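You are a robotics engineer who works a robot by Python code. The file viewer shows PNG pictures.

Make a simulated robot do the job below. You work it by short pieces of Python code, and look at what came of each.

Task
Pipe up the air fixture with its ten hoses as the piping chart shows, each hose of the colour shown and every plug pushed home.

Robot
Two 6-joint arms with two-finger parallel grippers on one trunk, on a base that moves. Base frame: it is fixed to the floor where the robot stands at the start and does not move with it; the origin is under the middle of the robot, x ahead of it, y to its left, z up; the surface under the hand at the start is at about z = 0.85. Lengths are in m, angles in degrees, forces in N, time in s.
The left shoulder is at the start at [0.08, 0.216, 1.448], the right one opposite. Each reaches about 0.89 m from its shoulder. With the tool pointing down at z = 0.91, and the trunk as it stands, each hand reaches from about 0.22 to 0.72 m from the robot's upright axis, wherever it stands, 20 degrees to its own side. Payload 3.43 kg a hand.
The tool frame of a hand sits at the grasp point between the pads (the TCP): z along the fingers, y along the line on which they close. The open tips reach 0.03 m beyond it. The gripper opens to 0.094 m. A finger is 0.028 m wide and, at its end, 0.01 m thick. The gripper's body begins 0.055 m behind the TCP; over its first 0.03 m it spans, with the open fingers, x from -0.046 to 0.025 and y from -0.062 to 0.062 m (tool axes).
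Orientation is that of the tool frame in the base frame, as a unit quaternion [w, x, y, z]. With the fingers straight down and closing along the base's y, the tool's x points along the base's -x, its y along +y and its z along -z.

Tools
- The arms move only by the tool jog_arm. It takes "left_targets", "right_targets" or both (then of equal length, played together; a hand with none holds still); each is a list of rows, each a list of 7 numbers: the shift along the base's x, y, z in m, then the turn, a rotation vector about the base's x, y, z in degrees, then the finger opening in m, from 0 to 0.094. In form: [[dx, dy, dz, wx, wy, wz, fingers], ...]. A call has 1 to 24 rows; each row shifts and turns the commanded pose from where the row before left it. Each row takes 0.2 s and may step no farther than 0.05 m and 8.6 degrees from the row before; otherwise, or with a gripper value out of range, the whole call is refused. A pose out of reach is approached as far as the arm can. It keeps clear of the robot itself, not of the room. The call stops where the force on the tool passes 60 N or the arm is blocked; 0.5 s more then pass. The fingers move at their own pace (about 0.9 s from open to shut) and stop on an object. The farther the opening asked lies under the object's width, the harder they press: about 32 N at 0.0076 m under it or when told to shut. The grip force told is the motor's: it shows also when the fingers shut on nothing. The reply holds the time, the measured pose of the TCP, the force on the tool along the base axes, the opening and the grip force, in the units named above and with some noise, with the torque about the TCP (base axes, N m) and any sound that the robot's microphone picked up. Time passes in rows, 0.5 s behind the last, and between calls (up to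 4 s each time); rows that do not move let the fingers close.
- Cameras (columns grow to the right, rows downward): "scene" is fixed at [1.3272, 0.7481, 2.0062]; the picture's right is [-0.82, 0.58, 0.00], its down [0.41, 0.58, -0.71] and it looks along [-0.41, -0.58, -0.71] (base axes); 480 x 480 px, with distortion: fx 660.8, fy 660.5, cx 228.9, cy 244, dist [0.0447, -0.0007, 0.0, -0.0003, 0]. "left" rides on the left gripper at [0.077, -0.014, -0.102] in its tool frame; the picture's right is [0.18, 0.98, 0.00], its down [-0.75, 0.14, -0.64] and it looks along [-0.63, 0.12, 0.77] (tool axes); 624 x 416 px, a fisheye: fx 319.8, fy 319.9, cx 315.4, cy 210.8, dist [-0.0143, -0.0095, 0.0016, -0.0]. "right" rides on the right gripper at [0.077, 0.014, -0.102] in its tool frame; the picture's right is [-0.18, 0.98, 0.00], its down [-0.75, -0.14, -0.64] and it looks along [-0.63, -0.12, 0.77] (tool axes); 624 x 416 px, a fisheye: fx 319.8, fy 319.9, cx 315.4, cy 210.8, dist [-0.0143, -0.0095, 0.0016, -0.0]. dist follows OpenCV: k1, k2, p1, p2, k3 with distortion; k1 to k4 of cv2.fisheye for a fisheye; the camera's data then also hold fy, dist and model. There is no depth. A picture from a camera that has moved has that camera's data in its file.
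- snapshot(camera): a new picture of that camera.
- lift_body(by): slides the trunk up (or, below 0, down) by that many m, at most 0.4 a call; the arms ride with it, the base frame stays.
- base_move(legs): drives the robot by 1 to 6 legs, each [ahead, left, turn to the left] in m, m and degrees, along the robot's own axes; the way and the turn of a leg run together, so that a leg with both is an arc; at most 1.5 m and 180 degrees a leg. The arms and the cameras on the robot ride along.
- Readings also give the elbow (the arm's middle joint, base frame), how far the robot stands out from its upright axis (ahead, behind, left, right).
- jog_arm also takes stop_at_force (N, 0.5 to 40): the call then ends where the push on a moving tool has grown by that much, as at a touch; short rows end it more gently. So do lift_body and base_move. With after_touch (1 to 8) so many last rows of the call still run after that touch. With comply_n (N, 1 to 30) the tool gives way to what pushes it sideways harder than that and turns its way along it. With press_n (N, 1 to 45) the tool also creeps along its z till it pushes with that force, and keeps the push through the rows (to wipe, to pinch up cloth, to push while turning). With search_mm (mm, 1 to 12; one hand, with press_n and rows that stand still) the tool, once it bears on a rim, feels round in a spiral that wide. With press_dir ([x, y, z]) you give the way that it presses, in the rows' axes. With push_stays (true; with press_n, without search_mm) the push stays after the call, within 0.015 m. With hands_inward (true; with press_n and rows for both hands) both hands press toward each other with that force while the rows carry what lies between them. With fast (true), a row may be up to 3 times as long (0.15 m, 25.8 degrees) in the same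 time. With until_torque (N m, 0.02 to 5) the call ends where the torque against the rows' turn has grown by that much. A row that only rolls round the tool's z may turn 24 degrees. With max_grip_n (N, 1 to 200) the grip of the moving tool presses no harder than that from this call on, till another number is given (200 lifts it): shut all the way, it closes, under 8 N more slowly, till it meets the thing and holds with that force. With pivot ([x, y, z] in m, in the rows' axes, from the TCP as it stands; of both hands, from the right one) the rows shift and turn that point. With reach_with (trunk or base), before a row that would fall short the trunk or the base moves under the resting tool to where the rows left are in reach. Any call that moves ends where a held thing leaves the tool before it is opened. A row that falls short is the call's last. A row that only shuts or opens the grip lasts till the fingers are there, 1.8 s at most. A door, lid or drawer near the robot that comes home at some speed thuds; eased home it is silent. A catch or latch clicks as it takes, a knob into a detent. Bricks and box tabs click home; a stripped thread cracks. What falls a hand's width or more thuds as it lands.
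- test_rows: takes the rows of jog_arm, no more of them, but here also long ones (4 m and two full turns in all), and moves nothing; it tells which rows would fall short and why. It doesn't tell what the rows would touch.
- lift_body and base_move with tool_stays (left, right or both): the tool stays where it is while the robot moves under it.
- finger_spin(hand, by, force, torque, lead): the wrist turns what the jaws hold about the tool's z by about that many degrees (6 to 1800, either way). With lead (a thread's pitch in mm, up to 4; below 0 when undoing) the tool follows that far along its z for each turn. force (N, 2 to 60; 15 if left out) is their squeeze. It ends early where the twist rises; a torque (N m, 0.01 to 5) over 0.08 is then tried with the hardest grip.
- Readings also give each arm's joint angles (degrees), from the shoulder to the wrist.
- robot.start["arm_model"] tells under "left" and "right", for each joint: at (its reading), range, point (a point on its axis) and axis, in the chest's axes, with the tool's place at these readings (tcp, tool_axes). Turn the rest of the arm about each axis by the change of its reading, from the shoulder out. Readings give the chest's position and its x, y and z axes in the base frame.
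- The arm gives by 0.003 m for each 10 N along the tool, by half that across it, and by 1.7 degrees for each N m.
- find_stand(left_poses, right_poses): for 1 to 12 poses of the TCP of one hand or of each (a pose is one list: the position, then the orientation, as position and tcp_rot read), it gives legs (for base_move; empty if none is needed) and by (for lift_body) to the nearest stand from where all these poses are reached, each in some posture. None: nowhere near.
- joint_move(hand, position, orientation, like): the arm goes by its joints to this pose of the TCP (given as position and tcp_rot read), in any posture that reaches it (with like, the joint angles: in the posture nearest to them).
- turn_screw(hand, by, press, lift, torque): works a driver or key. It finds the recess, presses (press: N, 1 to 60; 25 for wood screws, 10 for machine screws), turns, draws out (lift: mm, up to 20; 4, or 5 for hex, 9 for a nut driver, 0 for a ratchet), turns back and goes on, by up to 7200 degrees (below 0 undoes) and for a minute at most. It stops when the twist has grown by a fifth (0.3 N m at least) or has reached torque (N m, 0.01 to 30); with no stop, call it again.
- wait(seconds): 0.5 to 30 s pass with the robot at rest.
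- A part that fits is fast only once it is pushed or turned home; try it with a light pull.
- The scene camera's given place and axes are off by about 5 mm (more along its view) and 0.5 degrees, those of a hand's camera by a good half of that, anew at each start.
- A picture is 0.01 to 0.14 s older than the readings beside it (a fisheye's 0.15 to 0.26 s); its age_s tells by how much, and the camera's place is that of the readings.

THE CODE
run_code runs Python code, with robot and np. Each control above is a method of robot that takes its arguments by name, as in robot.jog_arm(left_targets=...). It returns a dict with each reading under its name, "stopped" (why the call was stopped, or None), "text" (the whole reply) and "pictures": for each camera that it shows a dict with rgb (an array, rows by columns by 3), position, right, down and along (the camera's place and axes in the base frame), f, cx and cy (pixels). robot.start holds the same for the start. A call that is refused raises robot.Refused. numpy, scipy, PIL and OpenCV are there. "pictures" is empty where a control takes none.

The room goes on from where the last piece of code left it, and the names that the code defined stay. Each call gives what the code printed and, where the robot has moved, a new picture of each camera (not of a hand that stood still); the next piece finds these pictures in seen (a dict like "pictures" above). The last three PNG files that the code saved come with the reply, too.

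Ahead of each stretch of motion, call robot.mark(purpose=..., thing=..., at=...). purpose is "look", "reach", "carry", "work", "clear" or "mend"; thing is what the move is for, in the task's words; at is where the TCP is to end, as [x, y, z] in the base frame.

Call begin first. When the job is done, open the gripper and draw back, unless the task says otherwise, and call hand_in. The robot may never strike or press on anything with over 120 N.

Request:
begin()

```text
The code runs in /workdir/runs/start0.
time_s: 0.0
left_position: [0.5162, 0.1321, 0.9993]
left_tcp_rot: [0.0, 0.0, 1.0, -0.001]
left_contact_force: [0.0, -0.1, -0.5]
left_wrist_torque: [0.01, 0.0, 0.0]
left_width: 0.0939
left_grasp_force: 0.1
left_joint angles: [-10.8, 16.3, 0.0, 97.6, 0.0, -113.9, 10.8]
left_elbow: [0.2142, 0.188, 1.1112]
right_position: [0.4833, -0.687, 1.1002]
right_tcp_rot: [0.0, 0.0, 1.0, 0.0]
right_contact_force: [0.0, 0.1, -0.6]
right_wrist_torque: [-0.03, 0.0, 0.01]
right_width: 0.0938
right_grasp_force: 0.1
right_joint angles: [49.5, 51.1, 0.0, 55.6, 0.0, -106.7, -49.5]
right_elbow: [0.2765, -0.4522, 1.2491]
trunk travel left (down, up): [-0.779, 0.061]
robot x, y, heading: [-0.0003, -0.0027, -0.0]
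stands out: [0.561, 0.332, 0.304, 0.749]
chest position: [-0.0006, -0.0003, 1.4472]
chest axes: [[1.0, 0.0, -0.0002], [0.0, 1.0, 0.0001], [0.0002, -0.0001, 1.0]]
at 0 s; pictures: scene, right, left
```

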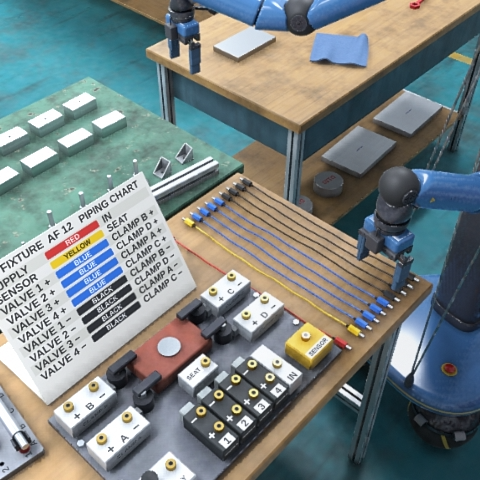

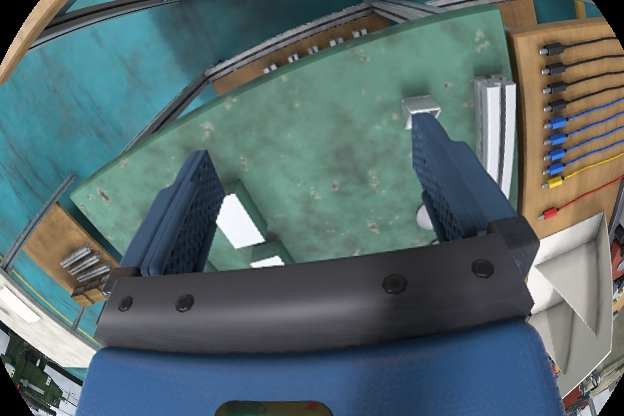

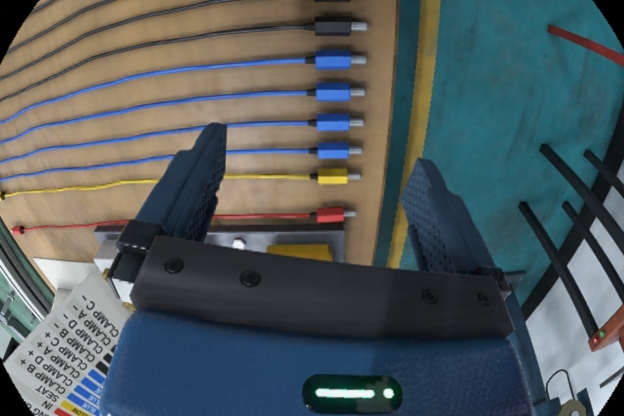

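```python
import numpy as np, cv2, json
from PIL import Image
print(robot.start.keys())
for k,v in robot.start.items():
    if k not in('pictures','text'): print(k,v)
for c,p in robot.start['pictures'].items():
    print(c,{k:(v if k!='rgb' else v.shape) for k,v in p.items()})
P=robot.start['pictures']
def up(img,box,s,name):
    x0,y0,x1,y1=box
    im=Image.fromarray(img[y0:y1,x0:x1]).resize(((x1-x0)*s,(y1-y0)*s),Image.LANCZOS); im.save(name)
up(P['scene']['rgb'],(0,160,220,420),5,'a.png')
up(P['scene']['rgb'],(30,240,360,480),4,'b.png')
up(P['left']['rgb'],(0,0,624,416),2,'c.png')
```

```text
dict_keys(['stopped', 'text', 'time_s', 'left_position', 'left_tcp_rot', 'left_contact_force', 'left_wrist_torque', 'left_width', 'left_grasp_force', 'left_joint angles', 'left_elbow', 'right_position', 'right_tcp_rot', 'right_contact_force', 'right_wrist_torque', 'right_width', 'right_grasp_force', 'right_joint angles', 'right_elbow', 'trunk travel left (down, up)', 'robot x, y, heading', 'stands out', 'chest position', 'chest axes', 'pictures', 'arm_model'])
stopped None
time_s 0.0
left_position [0.5162, 0.1321, 0.9993]
left_tcp_rot [0.0, 0.0, 1.0, -0.001]
left_contact_force [0.0, -0.1, -0.5]
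left_wrist_torque [0.01, 0.0, 0.0]
left_width 0.0939
left_grasp_force 0.1
left_joint angles [-10.8, 16.3, 0.0, 97.6, 0.0, -113.9, 10.8]
left_elbow [0.2142, 0.188, 1.1112]
right_position [0.4833, -0.687, 1.1002]
right_tcp_rot [0.0, 0.0, 1.0, 0.0]
right_contact_force [0.0, 0.1, -0.6]
right_wrist_torque [-0.03, 0.0, 0.01]
right_width 0.0938
right_grasp_force 0.1
right_joint angles [49.5, 51.1, 0.0, 55.6, 0.0, -106.7, -49.5]
right_elbow [0.2765, -0.4522, 1.2491]
trunk travel left (down, up) [-0.779, 0.061]
robot x, y, heading [-0.0003, -0.0027, -0.0]
stands out [0.561, 0.332, 0.304, 0.749]
chest position [-0.0006, -0.0003, 1.4472]
chest axes [[1.0, 0.0, -0.0002], [0.0, 1.0, 0.0001], [0.0002, -0.0001, 1.0]]
arm_model {'left': {'at': [-10.79, 16.29, 0.0, 97.57, 0.0, -113.86, 10.79], 'range': [[-107.0, 107.0], [-66.0, 124.0], [0.0, 0.0], [2.0, 147.0], [-164.0, 164.0], [-115.0, 115.0], [-172.0, 172.0]], 'point': [[0.0796, 0.2158, 0.1021], [0.0796, 0.2158, 0.0002], [0.1096, 0.2101, -0.1042], [0.2145, 0.1901, -0.3373], [0.3205, 0.1699, -0.33], [0.5145, 0.1329, -0.2426], [0.5145, 0.1329, -0.3126]], 'axis': [[-0.0002, 0.0001, 1.0], [-0.1872, -0.9823, 0.0001], [0.0, 0.0, 0.0], [-0.1872, -0.9823, 0.0001], [-0.8983, 0.1712, -0.4048], [-0.1872, -0.9823, 0.0], [-0.0002, 0.0001, 1.0]], 'slides': [False, False, False, False, False, False, False], 'tcp': [0.5145, 0.1329, -0.4476], 'tool_axes': [[-1.0, 0.0, -0.0002], [0.0, 1.0, -0.0001], [0.0002, -0.0001, -1.0]]}, 'right': {'at': [49.48, 51.09, 0.0, 55.61, 0.0, -106.7, -49.49], 'range': [[-107.0, 107.0], [-66.0, 124.0], [0.0, 0.0], [2.0, 147.0], [-164.0, 164.0], [-115.0, 115.0], [-172.0, 172.0]], 'point': [[0.0796, -0.2154, 0.1021], [0.0796, -0.2154, 0.0003], [0.1346, -0.2798, -0.068], [0.278, -0.4475, -0.1985], [0.3482, -0.5296, -0.2047], [0.4825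, -0.6868, -0.1426], [0.4825, -0.6868, -0.2126]], 'axis': [[0.0002, -0.0001, -1.0], [-0.7602, -0.6497, -0.0001], [0.0, 0.0, 0.0], [-0.7602, -0.6497, -0.0001], [0.6222, -0.7281, 0.2876], [-0.7602, -0.6497, 0.0], [0.0002, -0.0001, -1.0]], 'slides': [False, False, False, False, False, False, False], 'tcp': [0.4826, -0.6869, -0.3476], 'tool_axes': [[-1.0, -0.0001, -0.0002], [-0.0001, 1.0, -0.0001], [0.0002, -0.0001, -1.0]]}}
scene {'position': array([1.3272, 0.7481, 2.0062]), 'right': array([-0.8159,  0.5782,  0.    ]), 'down': array([ 0.4082,  0.576 , -0.7082]), 'along': array([-0.4095, -0.5778, -0.706 ]), 'f': 660.8, 'cx': 228.9, 'cy': 244.0, 'fy': 660.5, 'dist': array([ 0.0447, -0.0007,  0.    , -0.0003,  0.    ]), 'model': 'radial', 'age_s': 0.031, 'rgb': (480, 480, 3)}
right {'position': array([ 0.406 , -0.6734,  1.2024]), 'right': array([1.842e-01, 9.829e-01, 6.000e-04]), 'down': array([ 0.7526, -0.1415,  0.6431]), 'along': array([ 0.6321, -0.118 , -0.7658]), 'f': 319.8, 'cx': 315.4, 'cy': 210.8, 'fy': 319.9, 'dist': array([-0.0143, -0.0095,  0.0016, -0.    ]), 'model': 'fisheye', 'age_s': 0.238, 'rgb': (416, 624, 3)}
left {'position': array([0.4381, 0.1181, 1.1015]), 'right': array([-1.824e-01,  9.832e-01,  7.000e-04]), 'down': array([0.7542, 0.1395, 0.6416]), 'along': array([ 0.6308,  0.1175, -0.767 ]), 'f': 319.8, 'cx': 315.4, 'cy': 210.8, 'fy': 319.9, 'dist': array([-0.0143, -0.0095,  0.0016, -0.    ]), 'model': 'fisheye', 'age_s': 0.219, 'rgb': (416, 624, 3)}
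at 0 s; pictures: a.png, b.png, c.png
```

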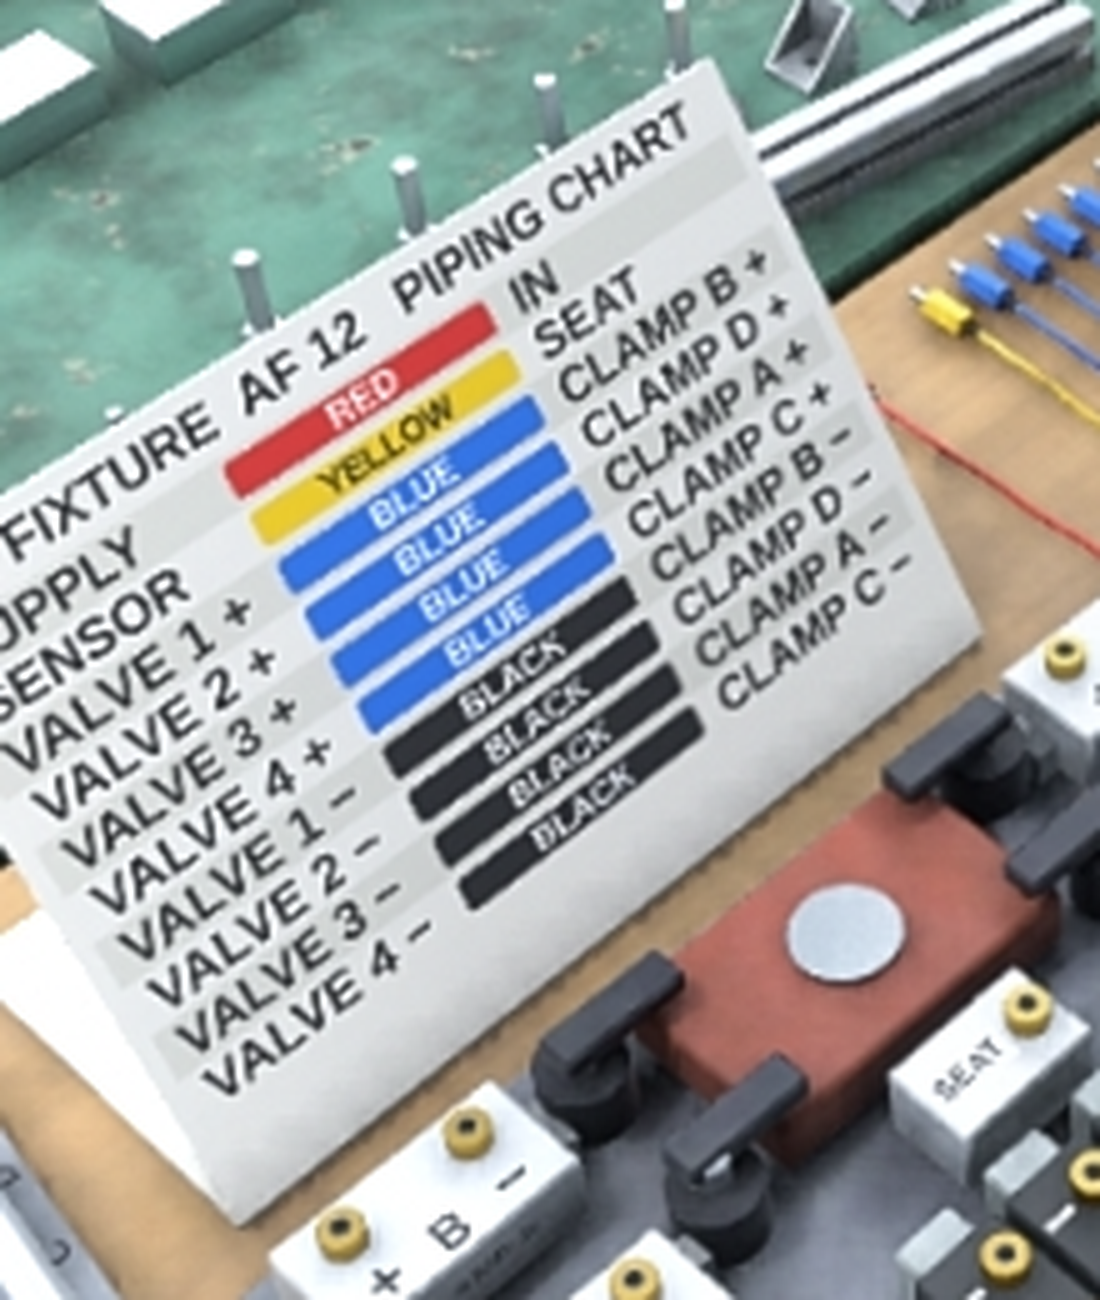

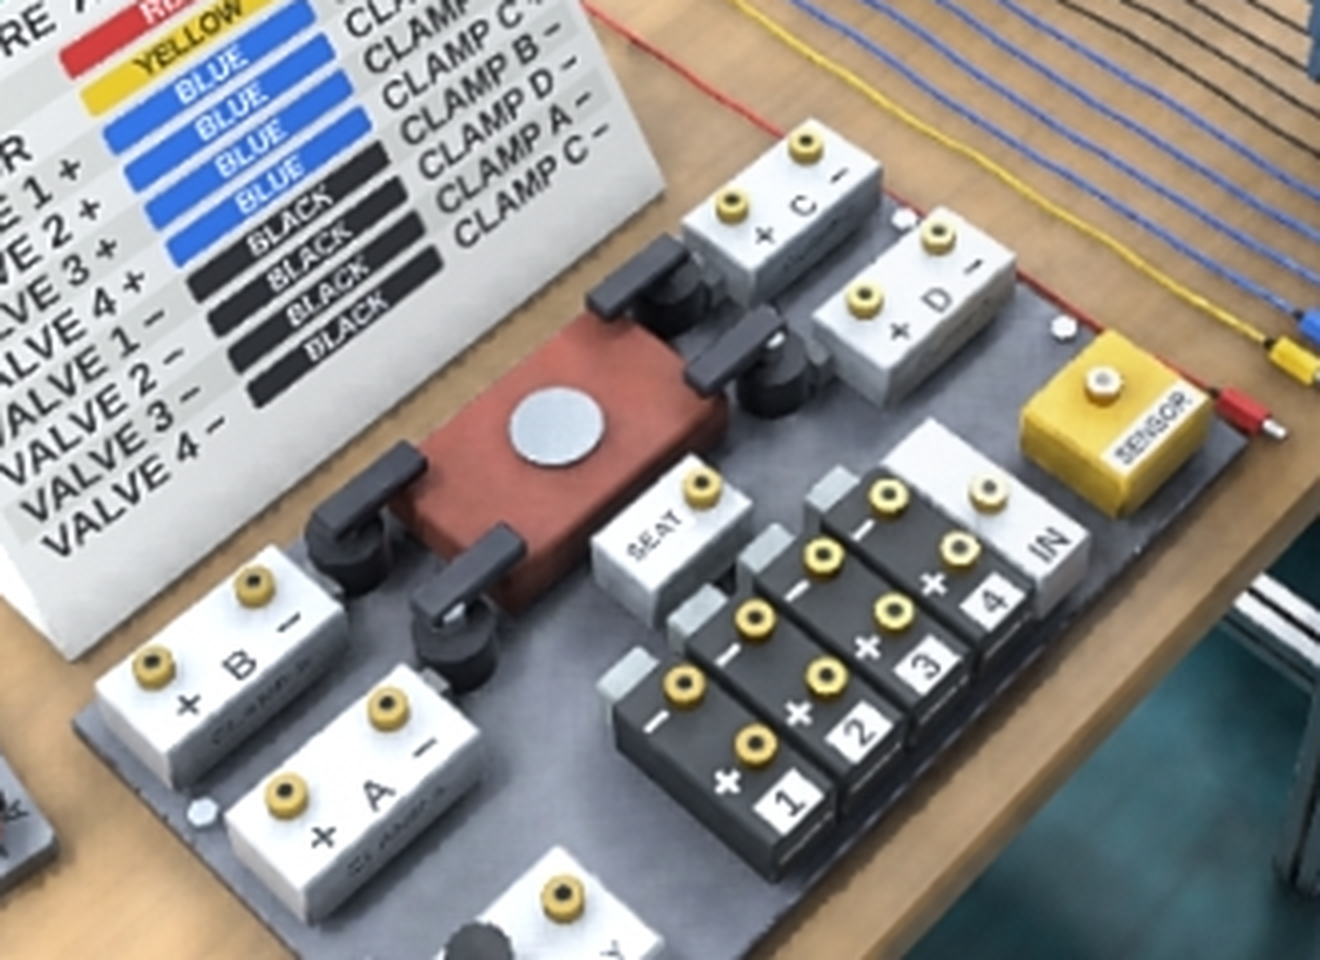

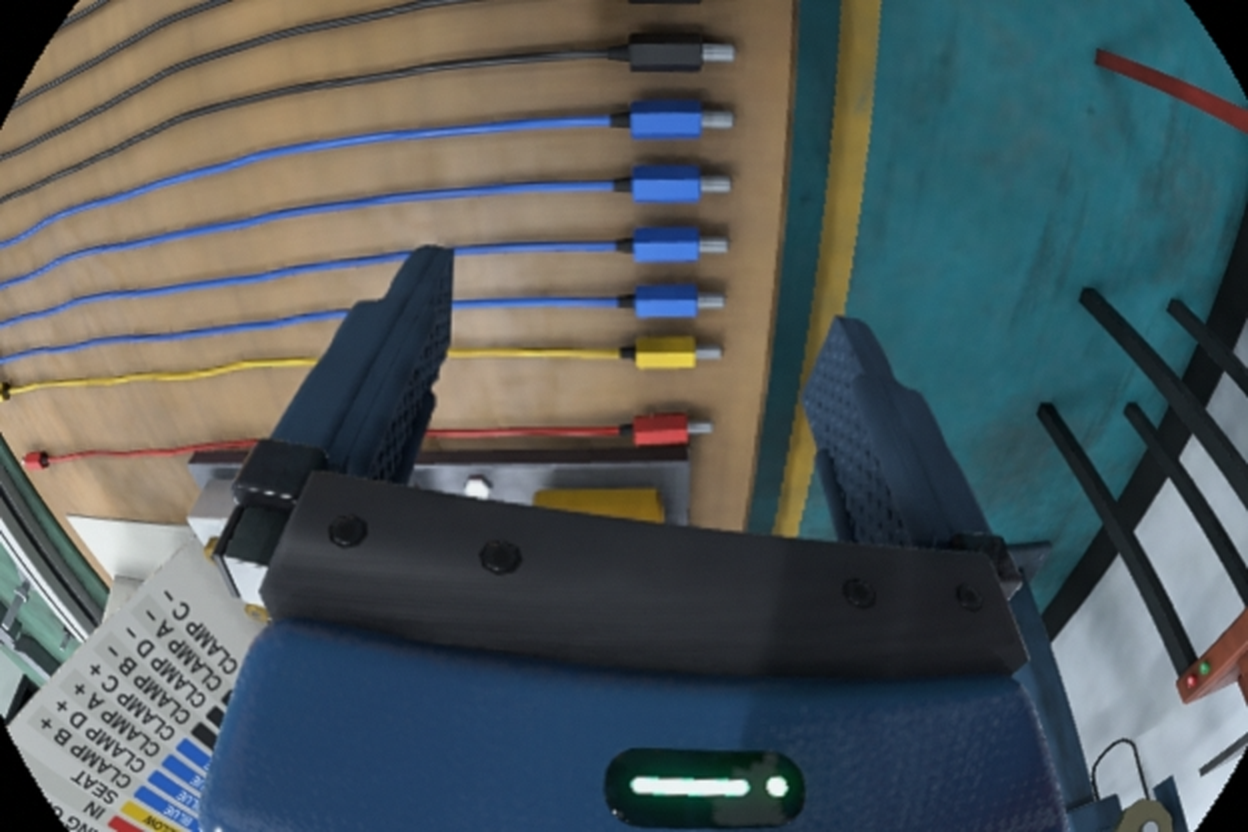

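```python
from scipy.spatial.transform import Rotation as Rot
def K(p): return np.array([[p['f'],0,p['cx']],[0,p.get('fy',p['f']),p['cy']],[0,0,1.]])
def Rc(p): return np.array([p['right'],p['down'],p['along']]).T
def ray(p,uv):
    pts=np.array(uv,float).reshape(-1,1,2)
    if p['model']=='fisheye':
        k=np.array(p['dist'],float); q=(pts[:,0,:]-[p['cx'],p['cy']])/[p['f'],p['fy']]
        td=np.linalg.norm(q,axis=1); t=td.copy()
        for _ in range(20):
            t=t-(t*(1+k[0]*t**2+k[1]*t**4+k[2]*t**6+k[3]*t**8)-td)/(1+3*k[0]*t**2+5*k[1]*t**4+7*k[2]*t**6+9*k[3]*t**8)
        d=np.c_[q/np.maximum(td,1e-9)[:,None]*np.sin(t)[:,None],np.cos(t)]
    else:
        n=cv2.undistortPoints(pts,K(p),np.array(p['dist'],float)).reshape(-1,2); d=np.c_[n,np.ones(len(n))]
    d=d@Rc(p).T; d/=np.linalg.norm(d,axis=1)[:,None]
    return d if len(d)>1 else d[0]
def onz(p,uv,z):
    d=ray(p,uv); o=np.array(p['position']); 
    return o+d*((z-o[2])/d[...,2:3])
def proj(p,X):
    X=np.atleast_2d(np.array(X,float)); c=(X-p['position'])@Rc(p)
    if p['model']=='fisheye':
        k=p['dist']; r=np.hypot(c[:,0],c[:,1]); t=np.arctan2(r,c[:,2]); td=t*(1+k[0]*t**2+k[1]*t**4+k[2]*t**6+k[3]*t**8)
        uv=c[:,:2]/np.maximum(r,1e-9)[:,None]*td[:,None]*[p['f'],p['fy']]+[p['cx'],p['cy']]
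    else:
        uv=cv2.projectPoints(c,np.zeros(3),np.zeros(3),K(p),np.array(p['dist'],float))[0].reshape(-1,2)
    return uv if len(uv)>1 else uv[0]
def tri(obs):
    A=np.zeros((3,3));b=np.zeros(3)
    for p,uv in obs:
        d=ray(p,uv);M=np.eye(3)-np.outer(d,d);A+=M;b+=M@np.array(p['position'])
    X=np.linalg.solve(A,b)
    return X,[np.round(proj(p,X)-uv,1) for p,uv in obs]
np.set_printoptions(precision=4,suppress=True,linewidth=160)
S=P['scene'];L0=P['left'];R0=P['right']
up(S['rgb'],(300,250,440,370),8,'a.png')
up(S['rgb'],(160,160,300,280),8,'b.png')
up(R0['rgb'],(480,0,624,260),5,'c.png')
```

```text
at 0 s; pictures: a.png, b.png, c.png
```

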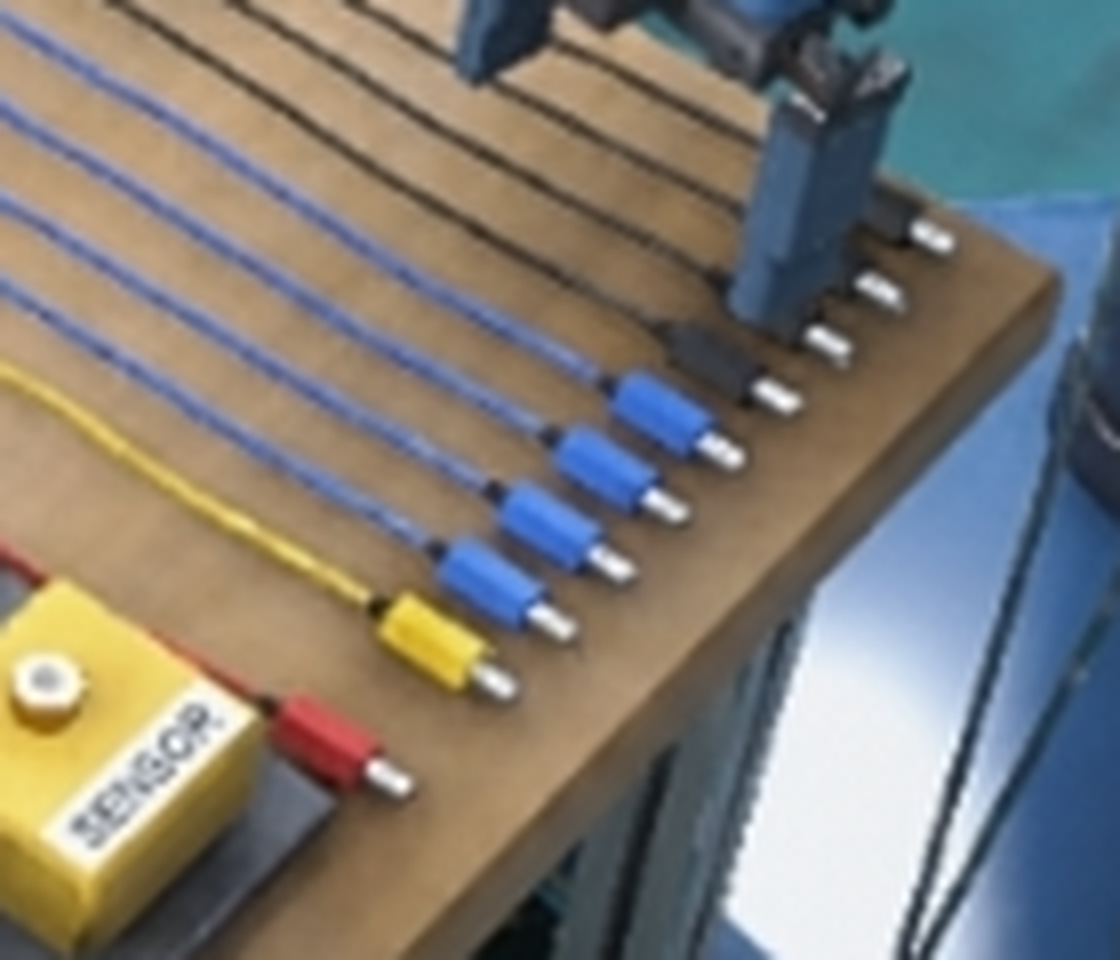

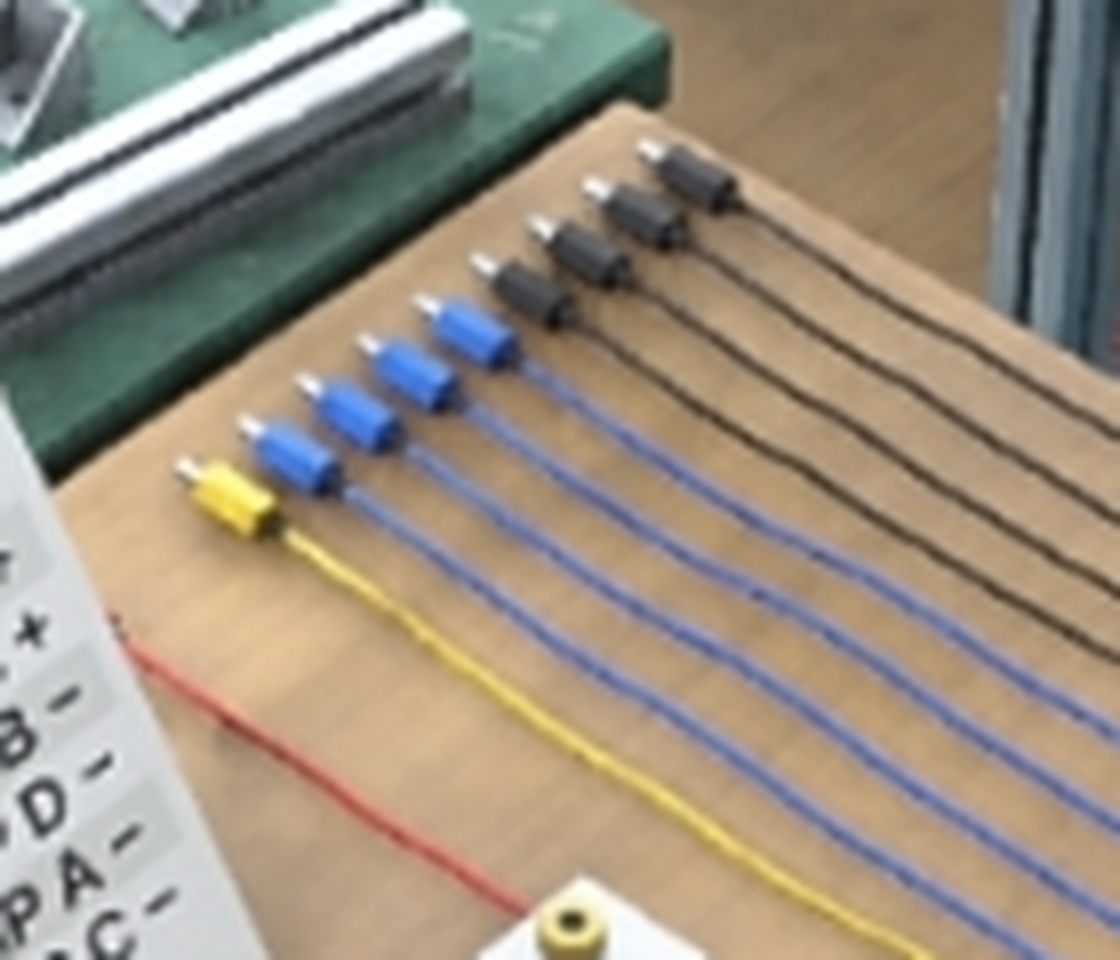

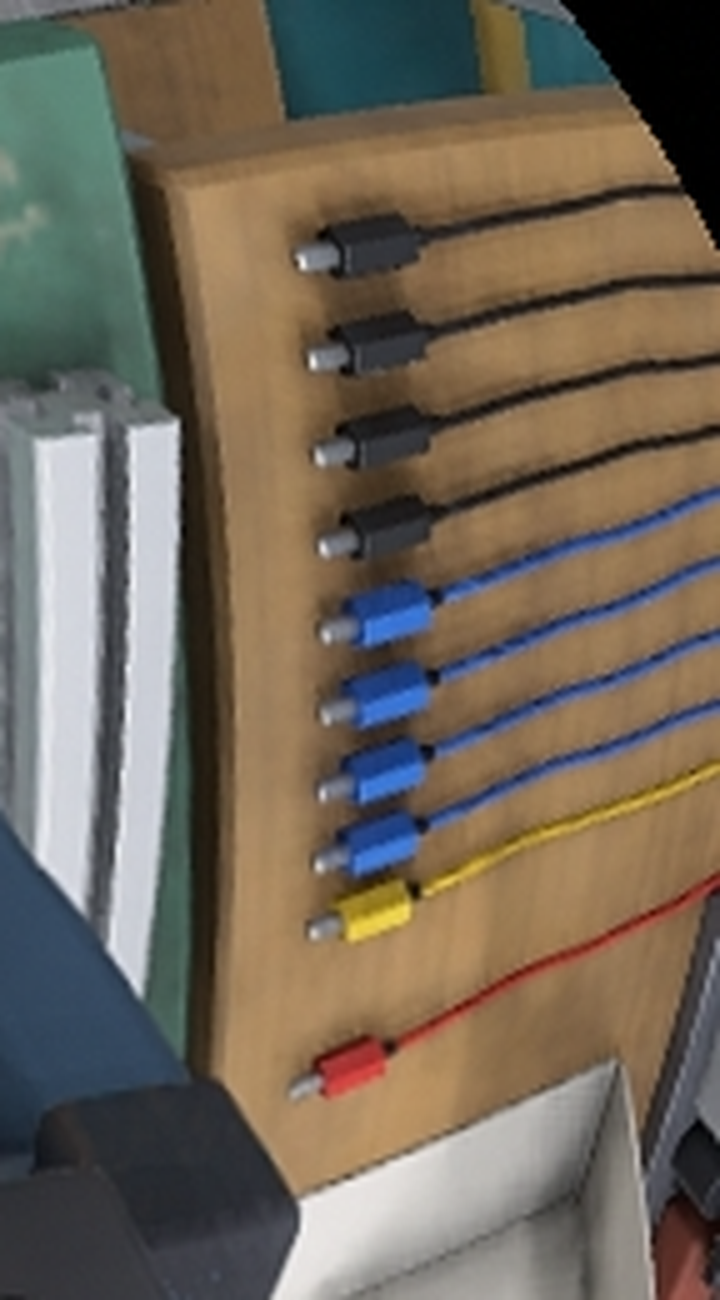

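```python
def src(U,o,s): return (np.array(U,float)+0.5)/s-0.5+np.array(o)
lc=[(661,429),(665,352),(666,301),(666,245),(666,185),(666,120),(666,52)]
sc=[(325,742),(433,642),(491,584),(548,527),(605,470),(661,413),(715,362)]
for a,b in zip(lc,sc):
    print(tri([(L0,src(a,(0,0),2)),(S,src(b,(300,250),8))]), onz(L0,src(a,(0,0),2),0.857))
rc=[(378,243),(382,340),(387,435),(389,526),(389,613),(387,694),(385,772),(380,843),(372,910)]
sc=[(695,178),(640,214),(585,254),(530,293),(473,332),(415,372),(355,413),(295,456),(234,499)]
for a,b in zip(rc,sc):
    print(tri([(R0,src(a,(480,0),5)),(S,src(b,(160,160),8))]), onz(R0,src(a,(480,0),5),0.857))
print('red far',onz(R0,src((352,1067),(480,0),5),0.857),tri([(R0,src((352,1067),(480,0),5)),(L0,src((36,460),(0,0),2))]))
ports4={'B+':(152,665),'B-':(253,585),'A+':(286,793),'A-':(387,708),'C+':(732,204),'C-':(806,144),'D+':(864,298),'D-':(938,234),'SEAT':(701,486),'SENSOR':(1102,381),'IN':(988,491),'4-':(888,495),'4+':(959,548),'3-':(822,555),'3+':(894,611),'2-':(755,618),'2+':(827,676),'1-':(684,684),'1+':(756,744),'SUPPLY':(563,896)}
portpx={k:src(v,(30,240),4) for k,v in ports4.items()}
for k,v in portpx.items(): print(k,onz(S,v,0.90),onz(S,v,0.92))
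print('chart',[onz(S,src(u,(0,160),5),z) for u,z in [((235,1225),.85),((982,638),.85),((0,940),.85)]])
print('plate',[onz(S,src(u,(30,240),4),z) for u,z in [((73,722),.862),((1250,438),.862),((880,190),.862)]])
print('table',[onz(S,src(u,o,8),.85) for u,o in [((1060,275),(300,250)),((620,103),(160,160))]])
for n,u in [('body l',(631,120)),('body r',(701,120)),('tip',(733,120)),('boot',(611,120)),('top',(666,100)),('bot',(666,140)),('st',(717,112)),('sb',(717,129))]:
    print(n,onz(L0,src(u,(0,0),2),0.857))
```

```text
(array([0.6392, 0.1788, 0.8534]), [array([ 7.6, -2.5]), array([-3.4, -1.8])]) [0.6409 0.1711 0.857 ]
(array([0.5929, 0.1708, 0.8534]), [array([ 8.4, -2.8]), array([-3.5, -1.7])]) [0.5952 0.1631 0.857 ]
(array([0.5663, 0.1654, 0.8535]), [array([ 8.7, -3. ]), array([-3.5, -1.5])]) [0.5689 0.1579 0.857 ]
(array([0.5397, 0.1598, 0.8533]), [array([ 9.3, -3.2]), array([-3.5, -1.4])]) [0.5426 0.1523 0.857 ]
(array([0.513 , 0.1543, 0.8537]), [array([ 9.9, -3.5]), array([-3.6, -1.3])]) [0.5165 0.1468 0.857 ]
(array([0.486 , 0.1487, 0.854 ]), [array([10.3, -3.7]), array([-3.7, -1.2])]) [0.49   0.1413 0.857 ]
(array([0.459 , 0.1432, 0.8523]), [array([10.5, -4. ]), array([-3.7, -1. ])]) [0.4633 0.1358 0.857 ]
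(array([ 0.4813, -0.369 ,  0.8491]), [array([ 1.4, -2.2]), array([-1.4,  0.3])]) [ 0.4828 -0.3782  0.857 ]
(array([ 0.5085, -0.3647,  0.8493]), [array([ 1.6, -2.5]), array([-1.6,  0.3])]) [ 0.5099 -0.3742  0.857 ]
(array([ 0.5362, -0.3588,  0.8494]), [array([ 1.8, -2.7]), array([-1.8,  0.3])]) [ 0.5374 -0.3686  0.857 ]
(array([ 0.5637, -0.3532,  0.8499]), [array([ 2., -3.]), array([-2.1,  0.2])]) [ 0.565  -0.3629  0.857 ]
(array([ 0.5911, -0.3478,  0.8507]), [array([ 2.2, -3.1]), array([-2.3,  0.2])]) [ 0.5927 -0.357   0.857 ]
(array([ 0.6183, -0.3424,  0.8512]), [array([ 2.2, -3.2]), array([-2.4,  0.1])]) [ 0.62   -0.3512  0.857 ]
(array([ 0.6459, -0.3365,  0.8522]), [array([ 2.2, -3.1]), array([-2.4, -0. ])]) [ 0.6479 -0.3444  0.857 ]
(array([ 0.6731, -0.3307,  0.8522]), [array([ 2.1, -3.1]), array([-2.4, -0.1])]) [ 0.6749 -0.3386  0.857 ]
(array([ 0.7001, -0.3256,  0.8521]), [array([ 2.2, -3.1]), array([-2.6, -0.2])]) [ 0.7018 -0.3336  0.857 ]
red far [ 0.773  -0.3185  0.857 ] (array([ 0.7728, -0.3175,  0.8544]), [array([-0.2, -1.1]), array([-0.1,  1.2])])
B+ [1.1862 0.0207 0.9   ] [1.1888 0.0339 0.92  ]
B- [1.1274 0.0088 0.9   ] [1.131  0.0222 0.92  ]
A+ [1.1654 0.1169 0.9   ] [1.1683 0.1283 0.92  ]
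A- [1.107  0.1055 0.9   ] [1.111  0.1171 0.92  ]
C+ [ 0.7995 -0.0587  0.9   ] [ 0.8091 -0.0441  0.92  ]
C- [ 0.7401 -0.0716  0.9   ] [ 0.7507 -0.0568  0.92  ]
D+ [0.7794 0.0371 0.9   ] [0.7893 0.05   0.92  ]
D- [0.7198 0.0244 0.9   ] [0.7307 0.0375 0.92  ]
SEAT [0.9179 0.0871 0.9   ] [0.9253 0.099  0.92  ]
SENSOR [0.7111 0.1531 0.9   ] [0.7222 0.1639 0.92  ]
IN [0.8021 0.1728 0.9   ] [0.8116 0.1832 0.92  ]
4- [0.8445 0.1458 0.9   ] [0.8532 0.1567 0.92  ]
4+ [0.8346 0.191  0.9   ] [0.8435 0.2011 0.92  ]
3- [0.8921 0.1553 0.9   ] [0.8999 0.166  0.92  ]
3+ [0.8822 0.2012 0.9   ] [0.8902 0.2111 0.92  ]
2- [0.9392 0.1656 0.9   ] [0.9462 0.1761 0.92  ]
2+ [0.9293 0.2112 0.9   ] [0.9365 0.2209 0.92  ]
1- [0.9868 0.1756 0.9   ] [0.993 0.186 0.92 ]
1+ [0.9769 0.221  0.9   ] [0.9833 0.2305 0.92  ]
SUPPLY [1.0888 0.2326 0.9   ] [1.0931 0.2419 0.92  ]
chart [array([ 1.2123, -0.039 ,  0.85  ]), array([ 0.8013, -0.1263,  0.85  ]), array([ 1.2356, -0.2254,  0.85  ])]
plate [array([1.2256, 0.0022, 0.862 ]), array([0.6503, 0.2064, 0.862 ]), array([ 0.7059, -0.046 ,  0.862 ])]
table [array([0.3469, 0.1827, 0.85  ]), array([ 0.4751, -0.4149,  0.85  ])]
body l [0.4925 0.1282 0.857 ]
body r [0.4872 0.1543 0.857 ]
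tip [0.4844 0.1663 0.857 ]
boot [0.4939 0.1208 0.857 ]
top [0.4821 0.1396 0.857 ]
bot [0.498  0.1429 0.857 ]
st [0.4827 0.1596 0.857 ]
sb [0.4894 0.1611 0.857 ]
at 0 s; pictures: none, as the robot has not moved
```

```python
def q2R(q): return Rot.from_quat([q[1],q[2],q[3],q[0]]).as_matrix()
def R2q(R):
    q=Rot.from_matrix(R).as_quat(); return [float(q[3]),float(q[0]),float(q[1]),float(q[2])]
def avg(cam,n=6):
    ps=[robot.snapshot(camera=cam) for _ in range(n)]
    p=dict(ps[-1]['pictures'][cam]); p['rgb']=np.mean([x['pictures'][cam]['rgb'].astype(float) for x in ps],0).round().astype(np.uint8)
    return p,ps[-1]
r=robot.snapshot(camera='left'); print(r['text'])
def rectify(p,org,ax,ay,rx,ry,res):
    xs=np.arange(rx[0],rx[1],res); ys=np.arange(ry[0],ry[1],res)
    X,Y=np.meshgrid(xs,ys); W=np.array(org)+X.reshape(-1,1)*np.array(ax)+Y.reshape(-1,1)*np.array(ay)
    uv=proj(p,W).astype(np.float32)
    return cv2.remap(p['rgb'],uv[:,0].reshape(X.shape),uv[:,1].reshape(X.shape),cv2.INTER_CUBIC)
def grid(im,rx,ry,res,step):
    im=im.copy()
    for x in np.arange(np.ceil(rx[0]/step)*step,rx[1],step):
        c=int(round((x-rx[0])/res)); im[::4,c%im.shape[1]]=(255,255,0); cv2.putText(im,'%g'%round(x*1000),(c+2,12),0,0.4,(255,255,255),1)
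    for y in np.arange(np.ceil(ry[0]/step)*step,ry[1],step):
        c=int(round((y-ry[0])/res)); im[c%im.shape[0],::4]=(255,255,0); cv2.putText(im,'%g'%round(y*1000),(2,c-2),0,0.4,(255,255,255),1)
    return im
T=q2R(robot.start['left_tcp_rot']);p0=np.array(robot.start['left_position'])
ims=[]
for s in(-1,1):
    im=rectify(L0,p0+T[:,1]*0.047*s,T[:,0],T[:,2],(-.03,.03),(-.06,.05),0.00012)
    im=np.clip(im.astype(float)*1.8,0,255).astype(np.uint8)
    ims.append(grid(im,(-.03,.03),(-.06,.05),0.00012,0.01))
Image.fromarray(np.hstack(ims)).save('a.png')
up(S['rgb'],(330,140,480,480),4,'b.png')
up(S['rgb'],(140,0,290,90),7,'c.png')
```

```text
taken
at 0 s; pictures: a.png, b.png, c.png
```

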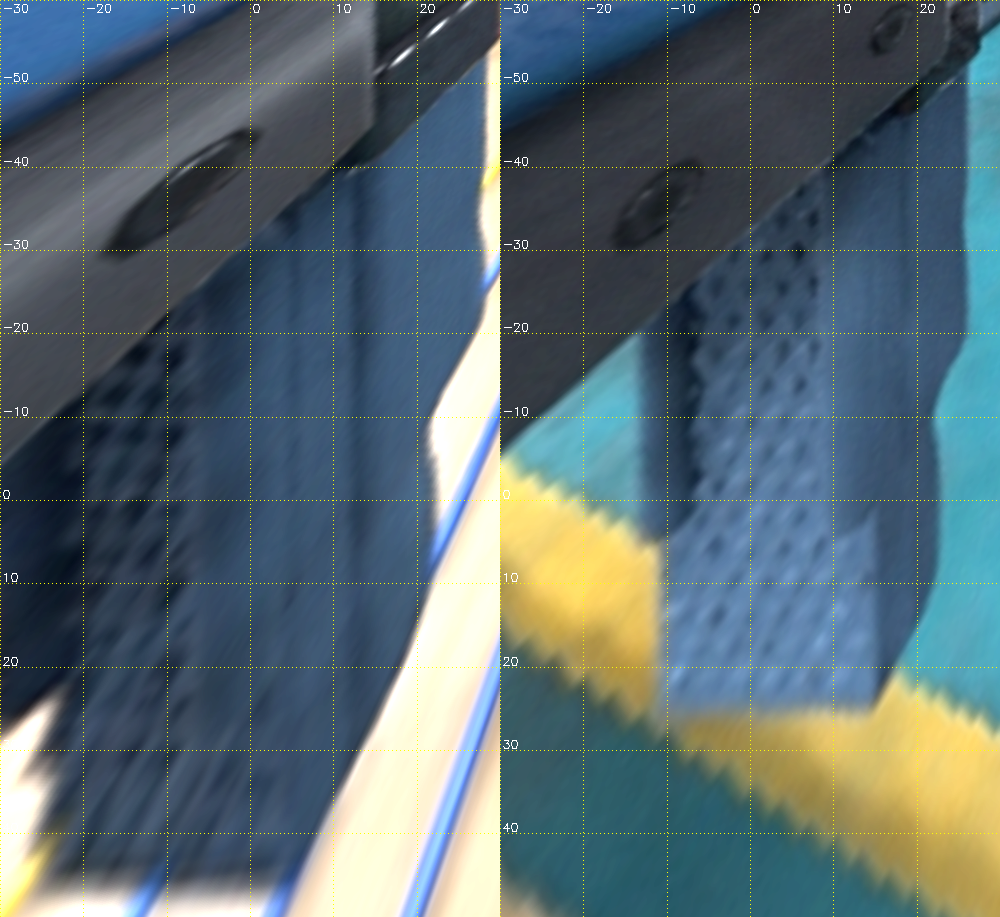

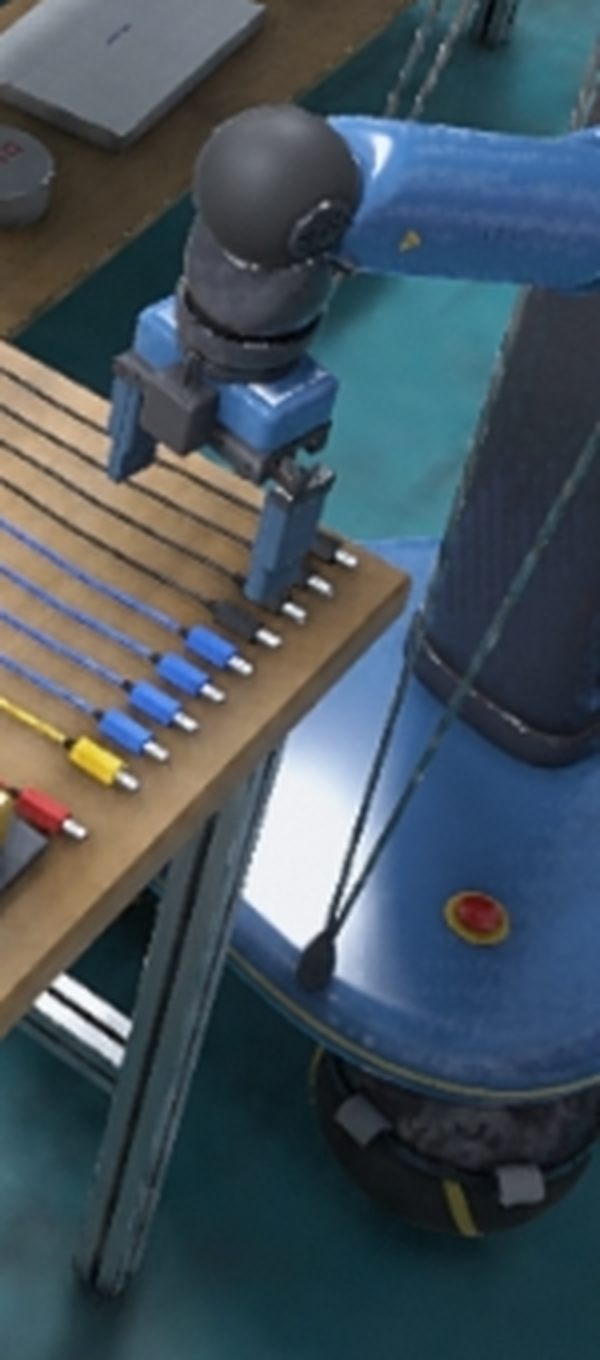

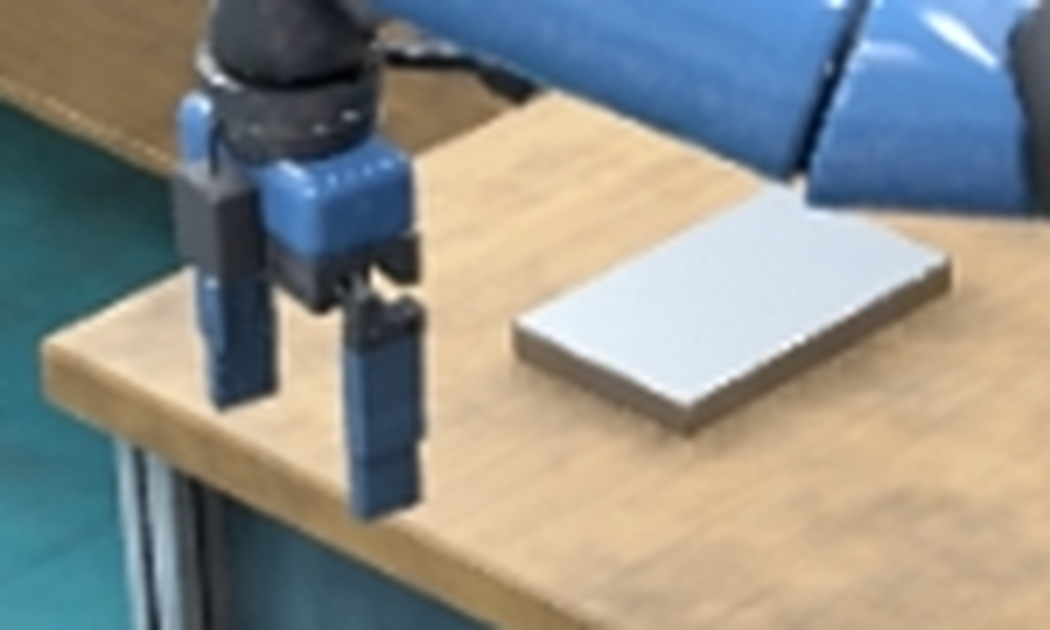

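```python
La,_=avg('left');Ra,_=avg('right');Sa,_=avg('scene')
def mark_pts(p,pts,box,s,name=None,gain=1.0,labels=None):
    x0,y0,x1,y1=box
    im=np.array(Image.fromarray(np.clip(p['rgb'][y0:y1,x0:x1]*float(gain),0,255).astype(np.uint8)).resize(((x1-x0)*s,(y1-y0)*s),Image.BICUBIC))
    if len(pts):
      for i,uv in enumerate(np.atleast_2d(proj(p,pts))):
        U=(uv-[x0,y0]+0.5)*s-0.5
        if np.all(np.abs(U)<5000):
            cv2.drawMarker(im,(int(round(U[0])),int(round(U[1]))),(255,0,255),cv2.MARKER_CROSS,9,1)
            if labels: cv2.putText(im,labels[i],(int(U[0])+5,int(U[1])-5),0,0.45,(255,0,255),1)
    if name: Image.fromarray(im).save(name)
    return im
for h,p,n in(('left',La,'a.png'),('right',Ra,'b.png')):
    T=q2R(robot.start[h+'_tcp_rot']);p0=np.array(robot.start[h+'_position'])
    print(h,T.T@(p['position']-p0),T.T@Rc(p))
    pts=[p0+T@[x,y,z] for x in(-.014,.014) for y in(-.047,.047) for z in(.03,0)]
    print(proj(p,pts))
    a=mark_pts(p,pts,(150,100,260,240),6,gain=1.5);b=mark_pts(p,pts,(380,100,490,240),6,gain=1.5)
    Image.fromarray(np.hstack([a,b])).save(n)
```

```text
left [ 0.0781 -0.0142 -0.1022] [[ 0.1824 -0.7542 -0.6308]
 [ 0.9832  0.1382  0.119 ]
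 [-0.0027 -0.6419  0.7668]]
[[217.7115 171.4141]
 [201.7038 209.2943]
 [396.0413 197.8316]
 [408.2416 237.386 ]
 [218.8344 121.3188]
 [199.4383 153.6772]
 [414.0255 153.3373]
 [431.8004 189.5998]]
right [ 0.0773  0.0136 -0.1022] [[-0.1842 -0.7526 -0.6321]
 [ 0.9829 -0.1415 -0.118 ]
 [-0.0006 -0.6431  0.7658]]
[[234.8375 196.253 ]
 [222.7731 235.8266]
 [413.6549 169.0969]
 [430.052  206.7788]
 [216.7191 151.5454]
 [199.0409 187.7216]
 [412.4267 118.7806]
 [432.2439 150.7875]]
at 0 s; pictures: a.png, b.png
```

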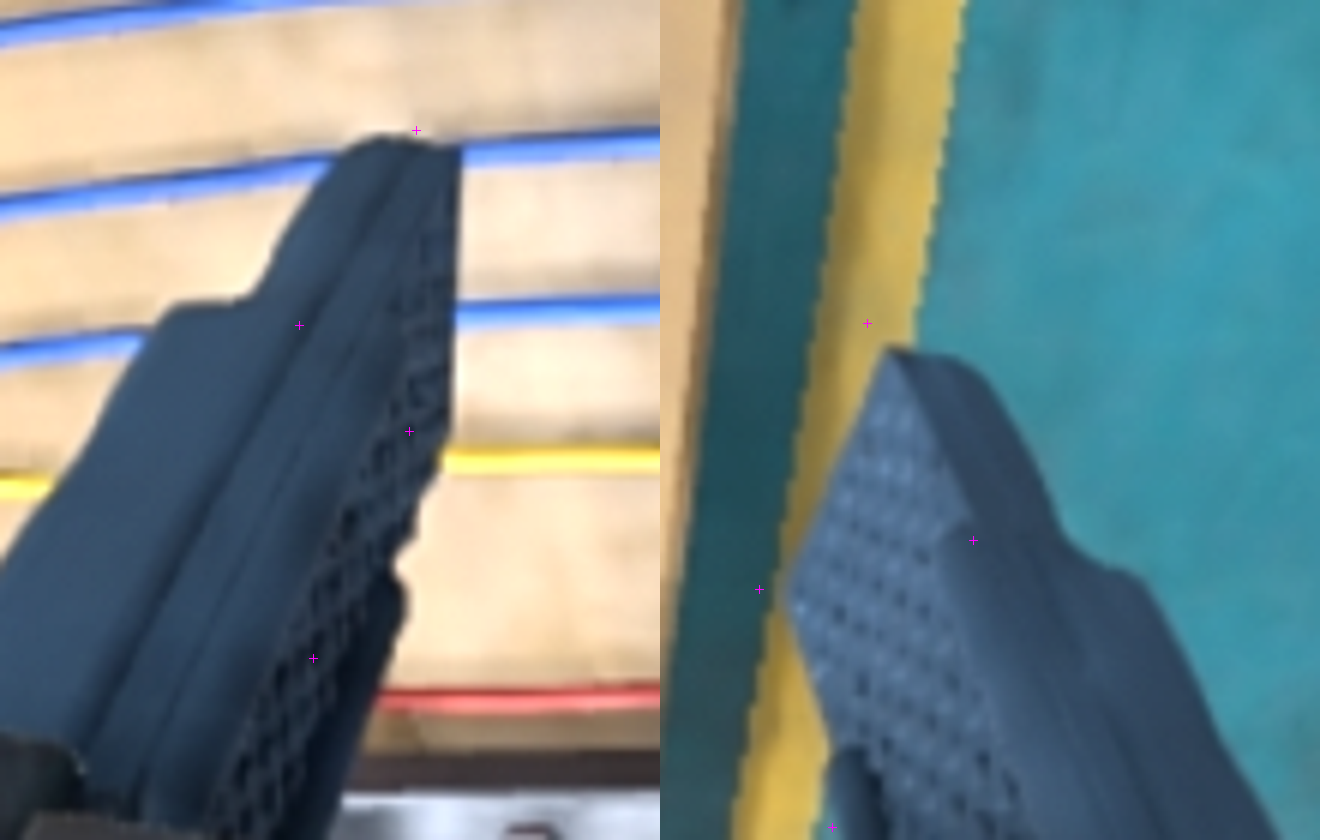

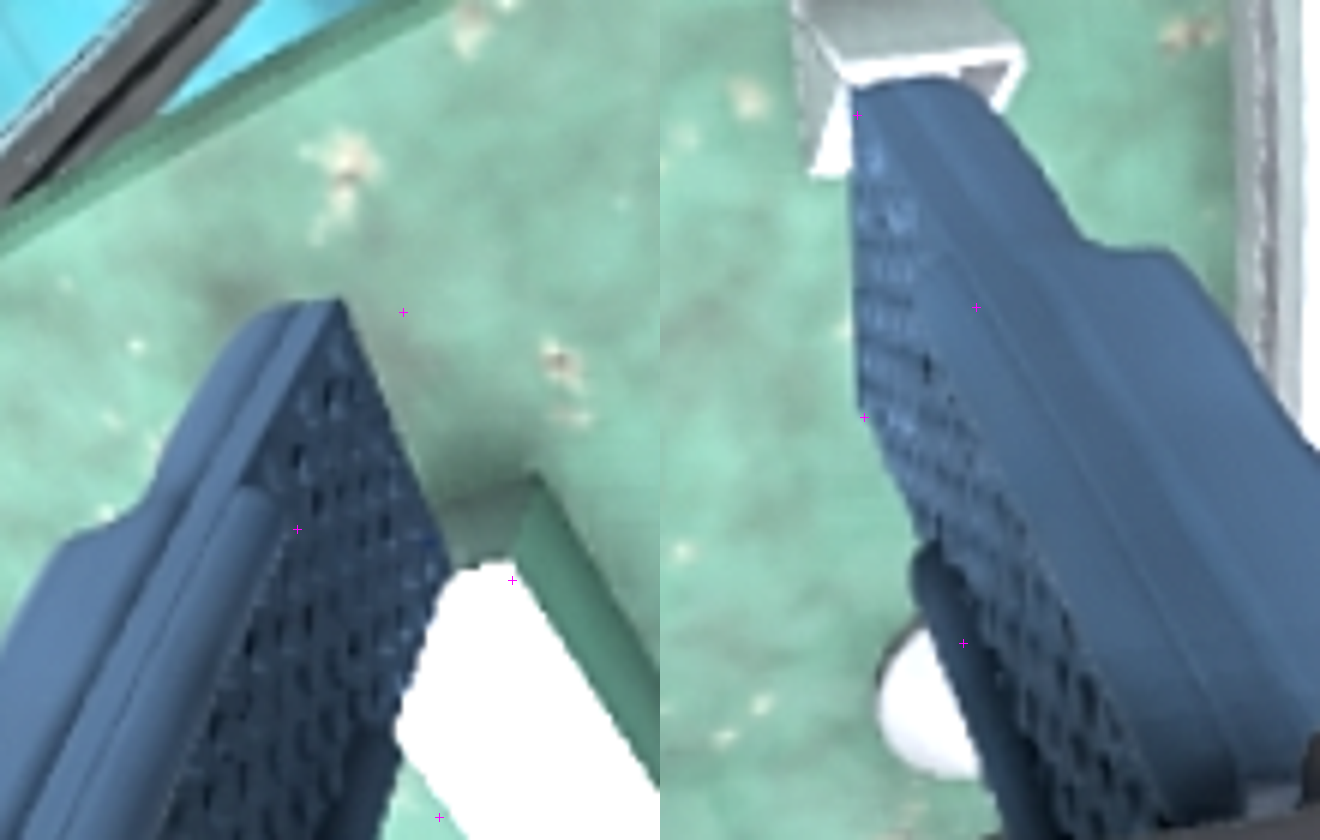

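```python
import time
def grid2(im,rx,ry,res,step):
    im=im.copy()
    for x in np.arange(np.ceil(rx[0]/step)*step,rx[1]-1e-6,step):
        c=int(round((x-rx[0])/res)); im[::5,min(c,im.shape[1]-1)]=(255,255,0); cv2.putText(im,'%.2f'%x,(c+2,12),0,0.4,(255,255,255),1)
    for y in np.arange(np.ceil(ry[0]/step)*step,ry[1]-1e-6,step):
        c=int(round((y-ry[0])/res)); im[min(c,im.shape[0]-1),::5]=(255,255,0); cv2.putText(im,'%.2f'%y,(2,c-2),0,0.4,(255,255,255),1)
    return im
rx=(-0.5,2.5);ry=(-0.5,2.5)
Image.fromarray(grid2(rectify(La,(0,0,0),(1,0,0),(0,1,0),rx,ry,0.003),rx,ry,0.003,0.25)).save('a.png')
up(La['rgb'],(380,0,624,416),3,'b.png')
mark_pts(Sa,[La['position'],Ra['position'],[0,0,0],[0.3,0,0],[0,0.3,0]],(140,0,480,480),3,'c.png')
print('leg foot',onz(S,src((100,1290),(330,140),4),0))
print('wheel',onz(S,src((450,1235),(330,140),4),0.0))
```

```text
leg foot [0.4083 0.1507 0.    ]
wheel [0.1422 0.2786 0.    ]
at 0 s; pictures: a.png, b.png, c.png
```

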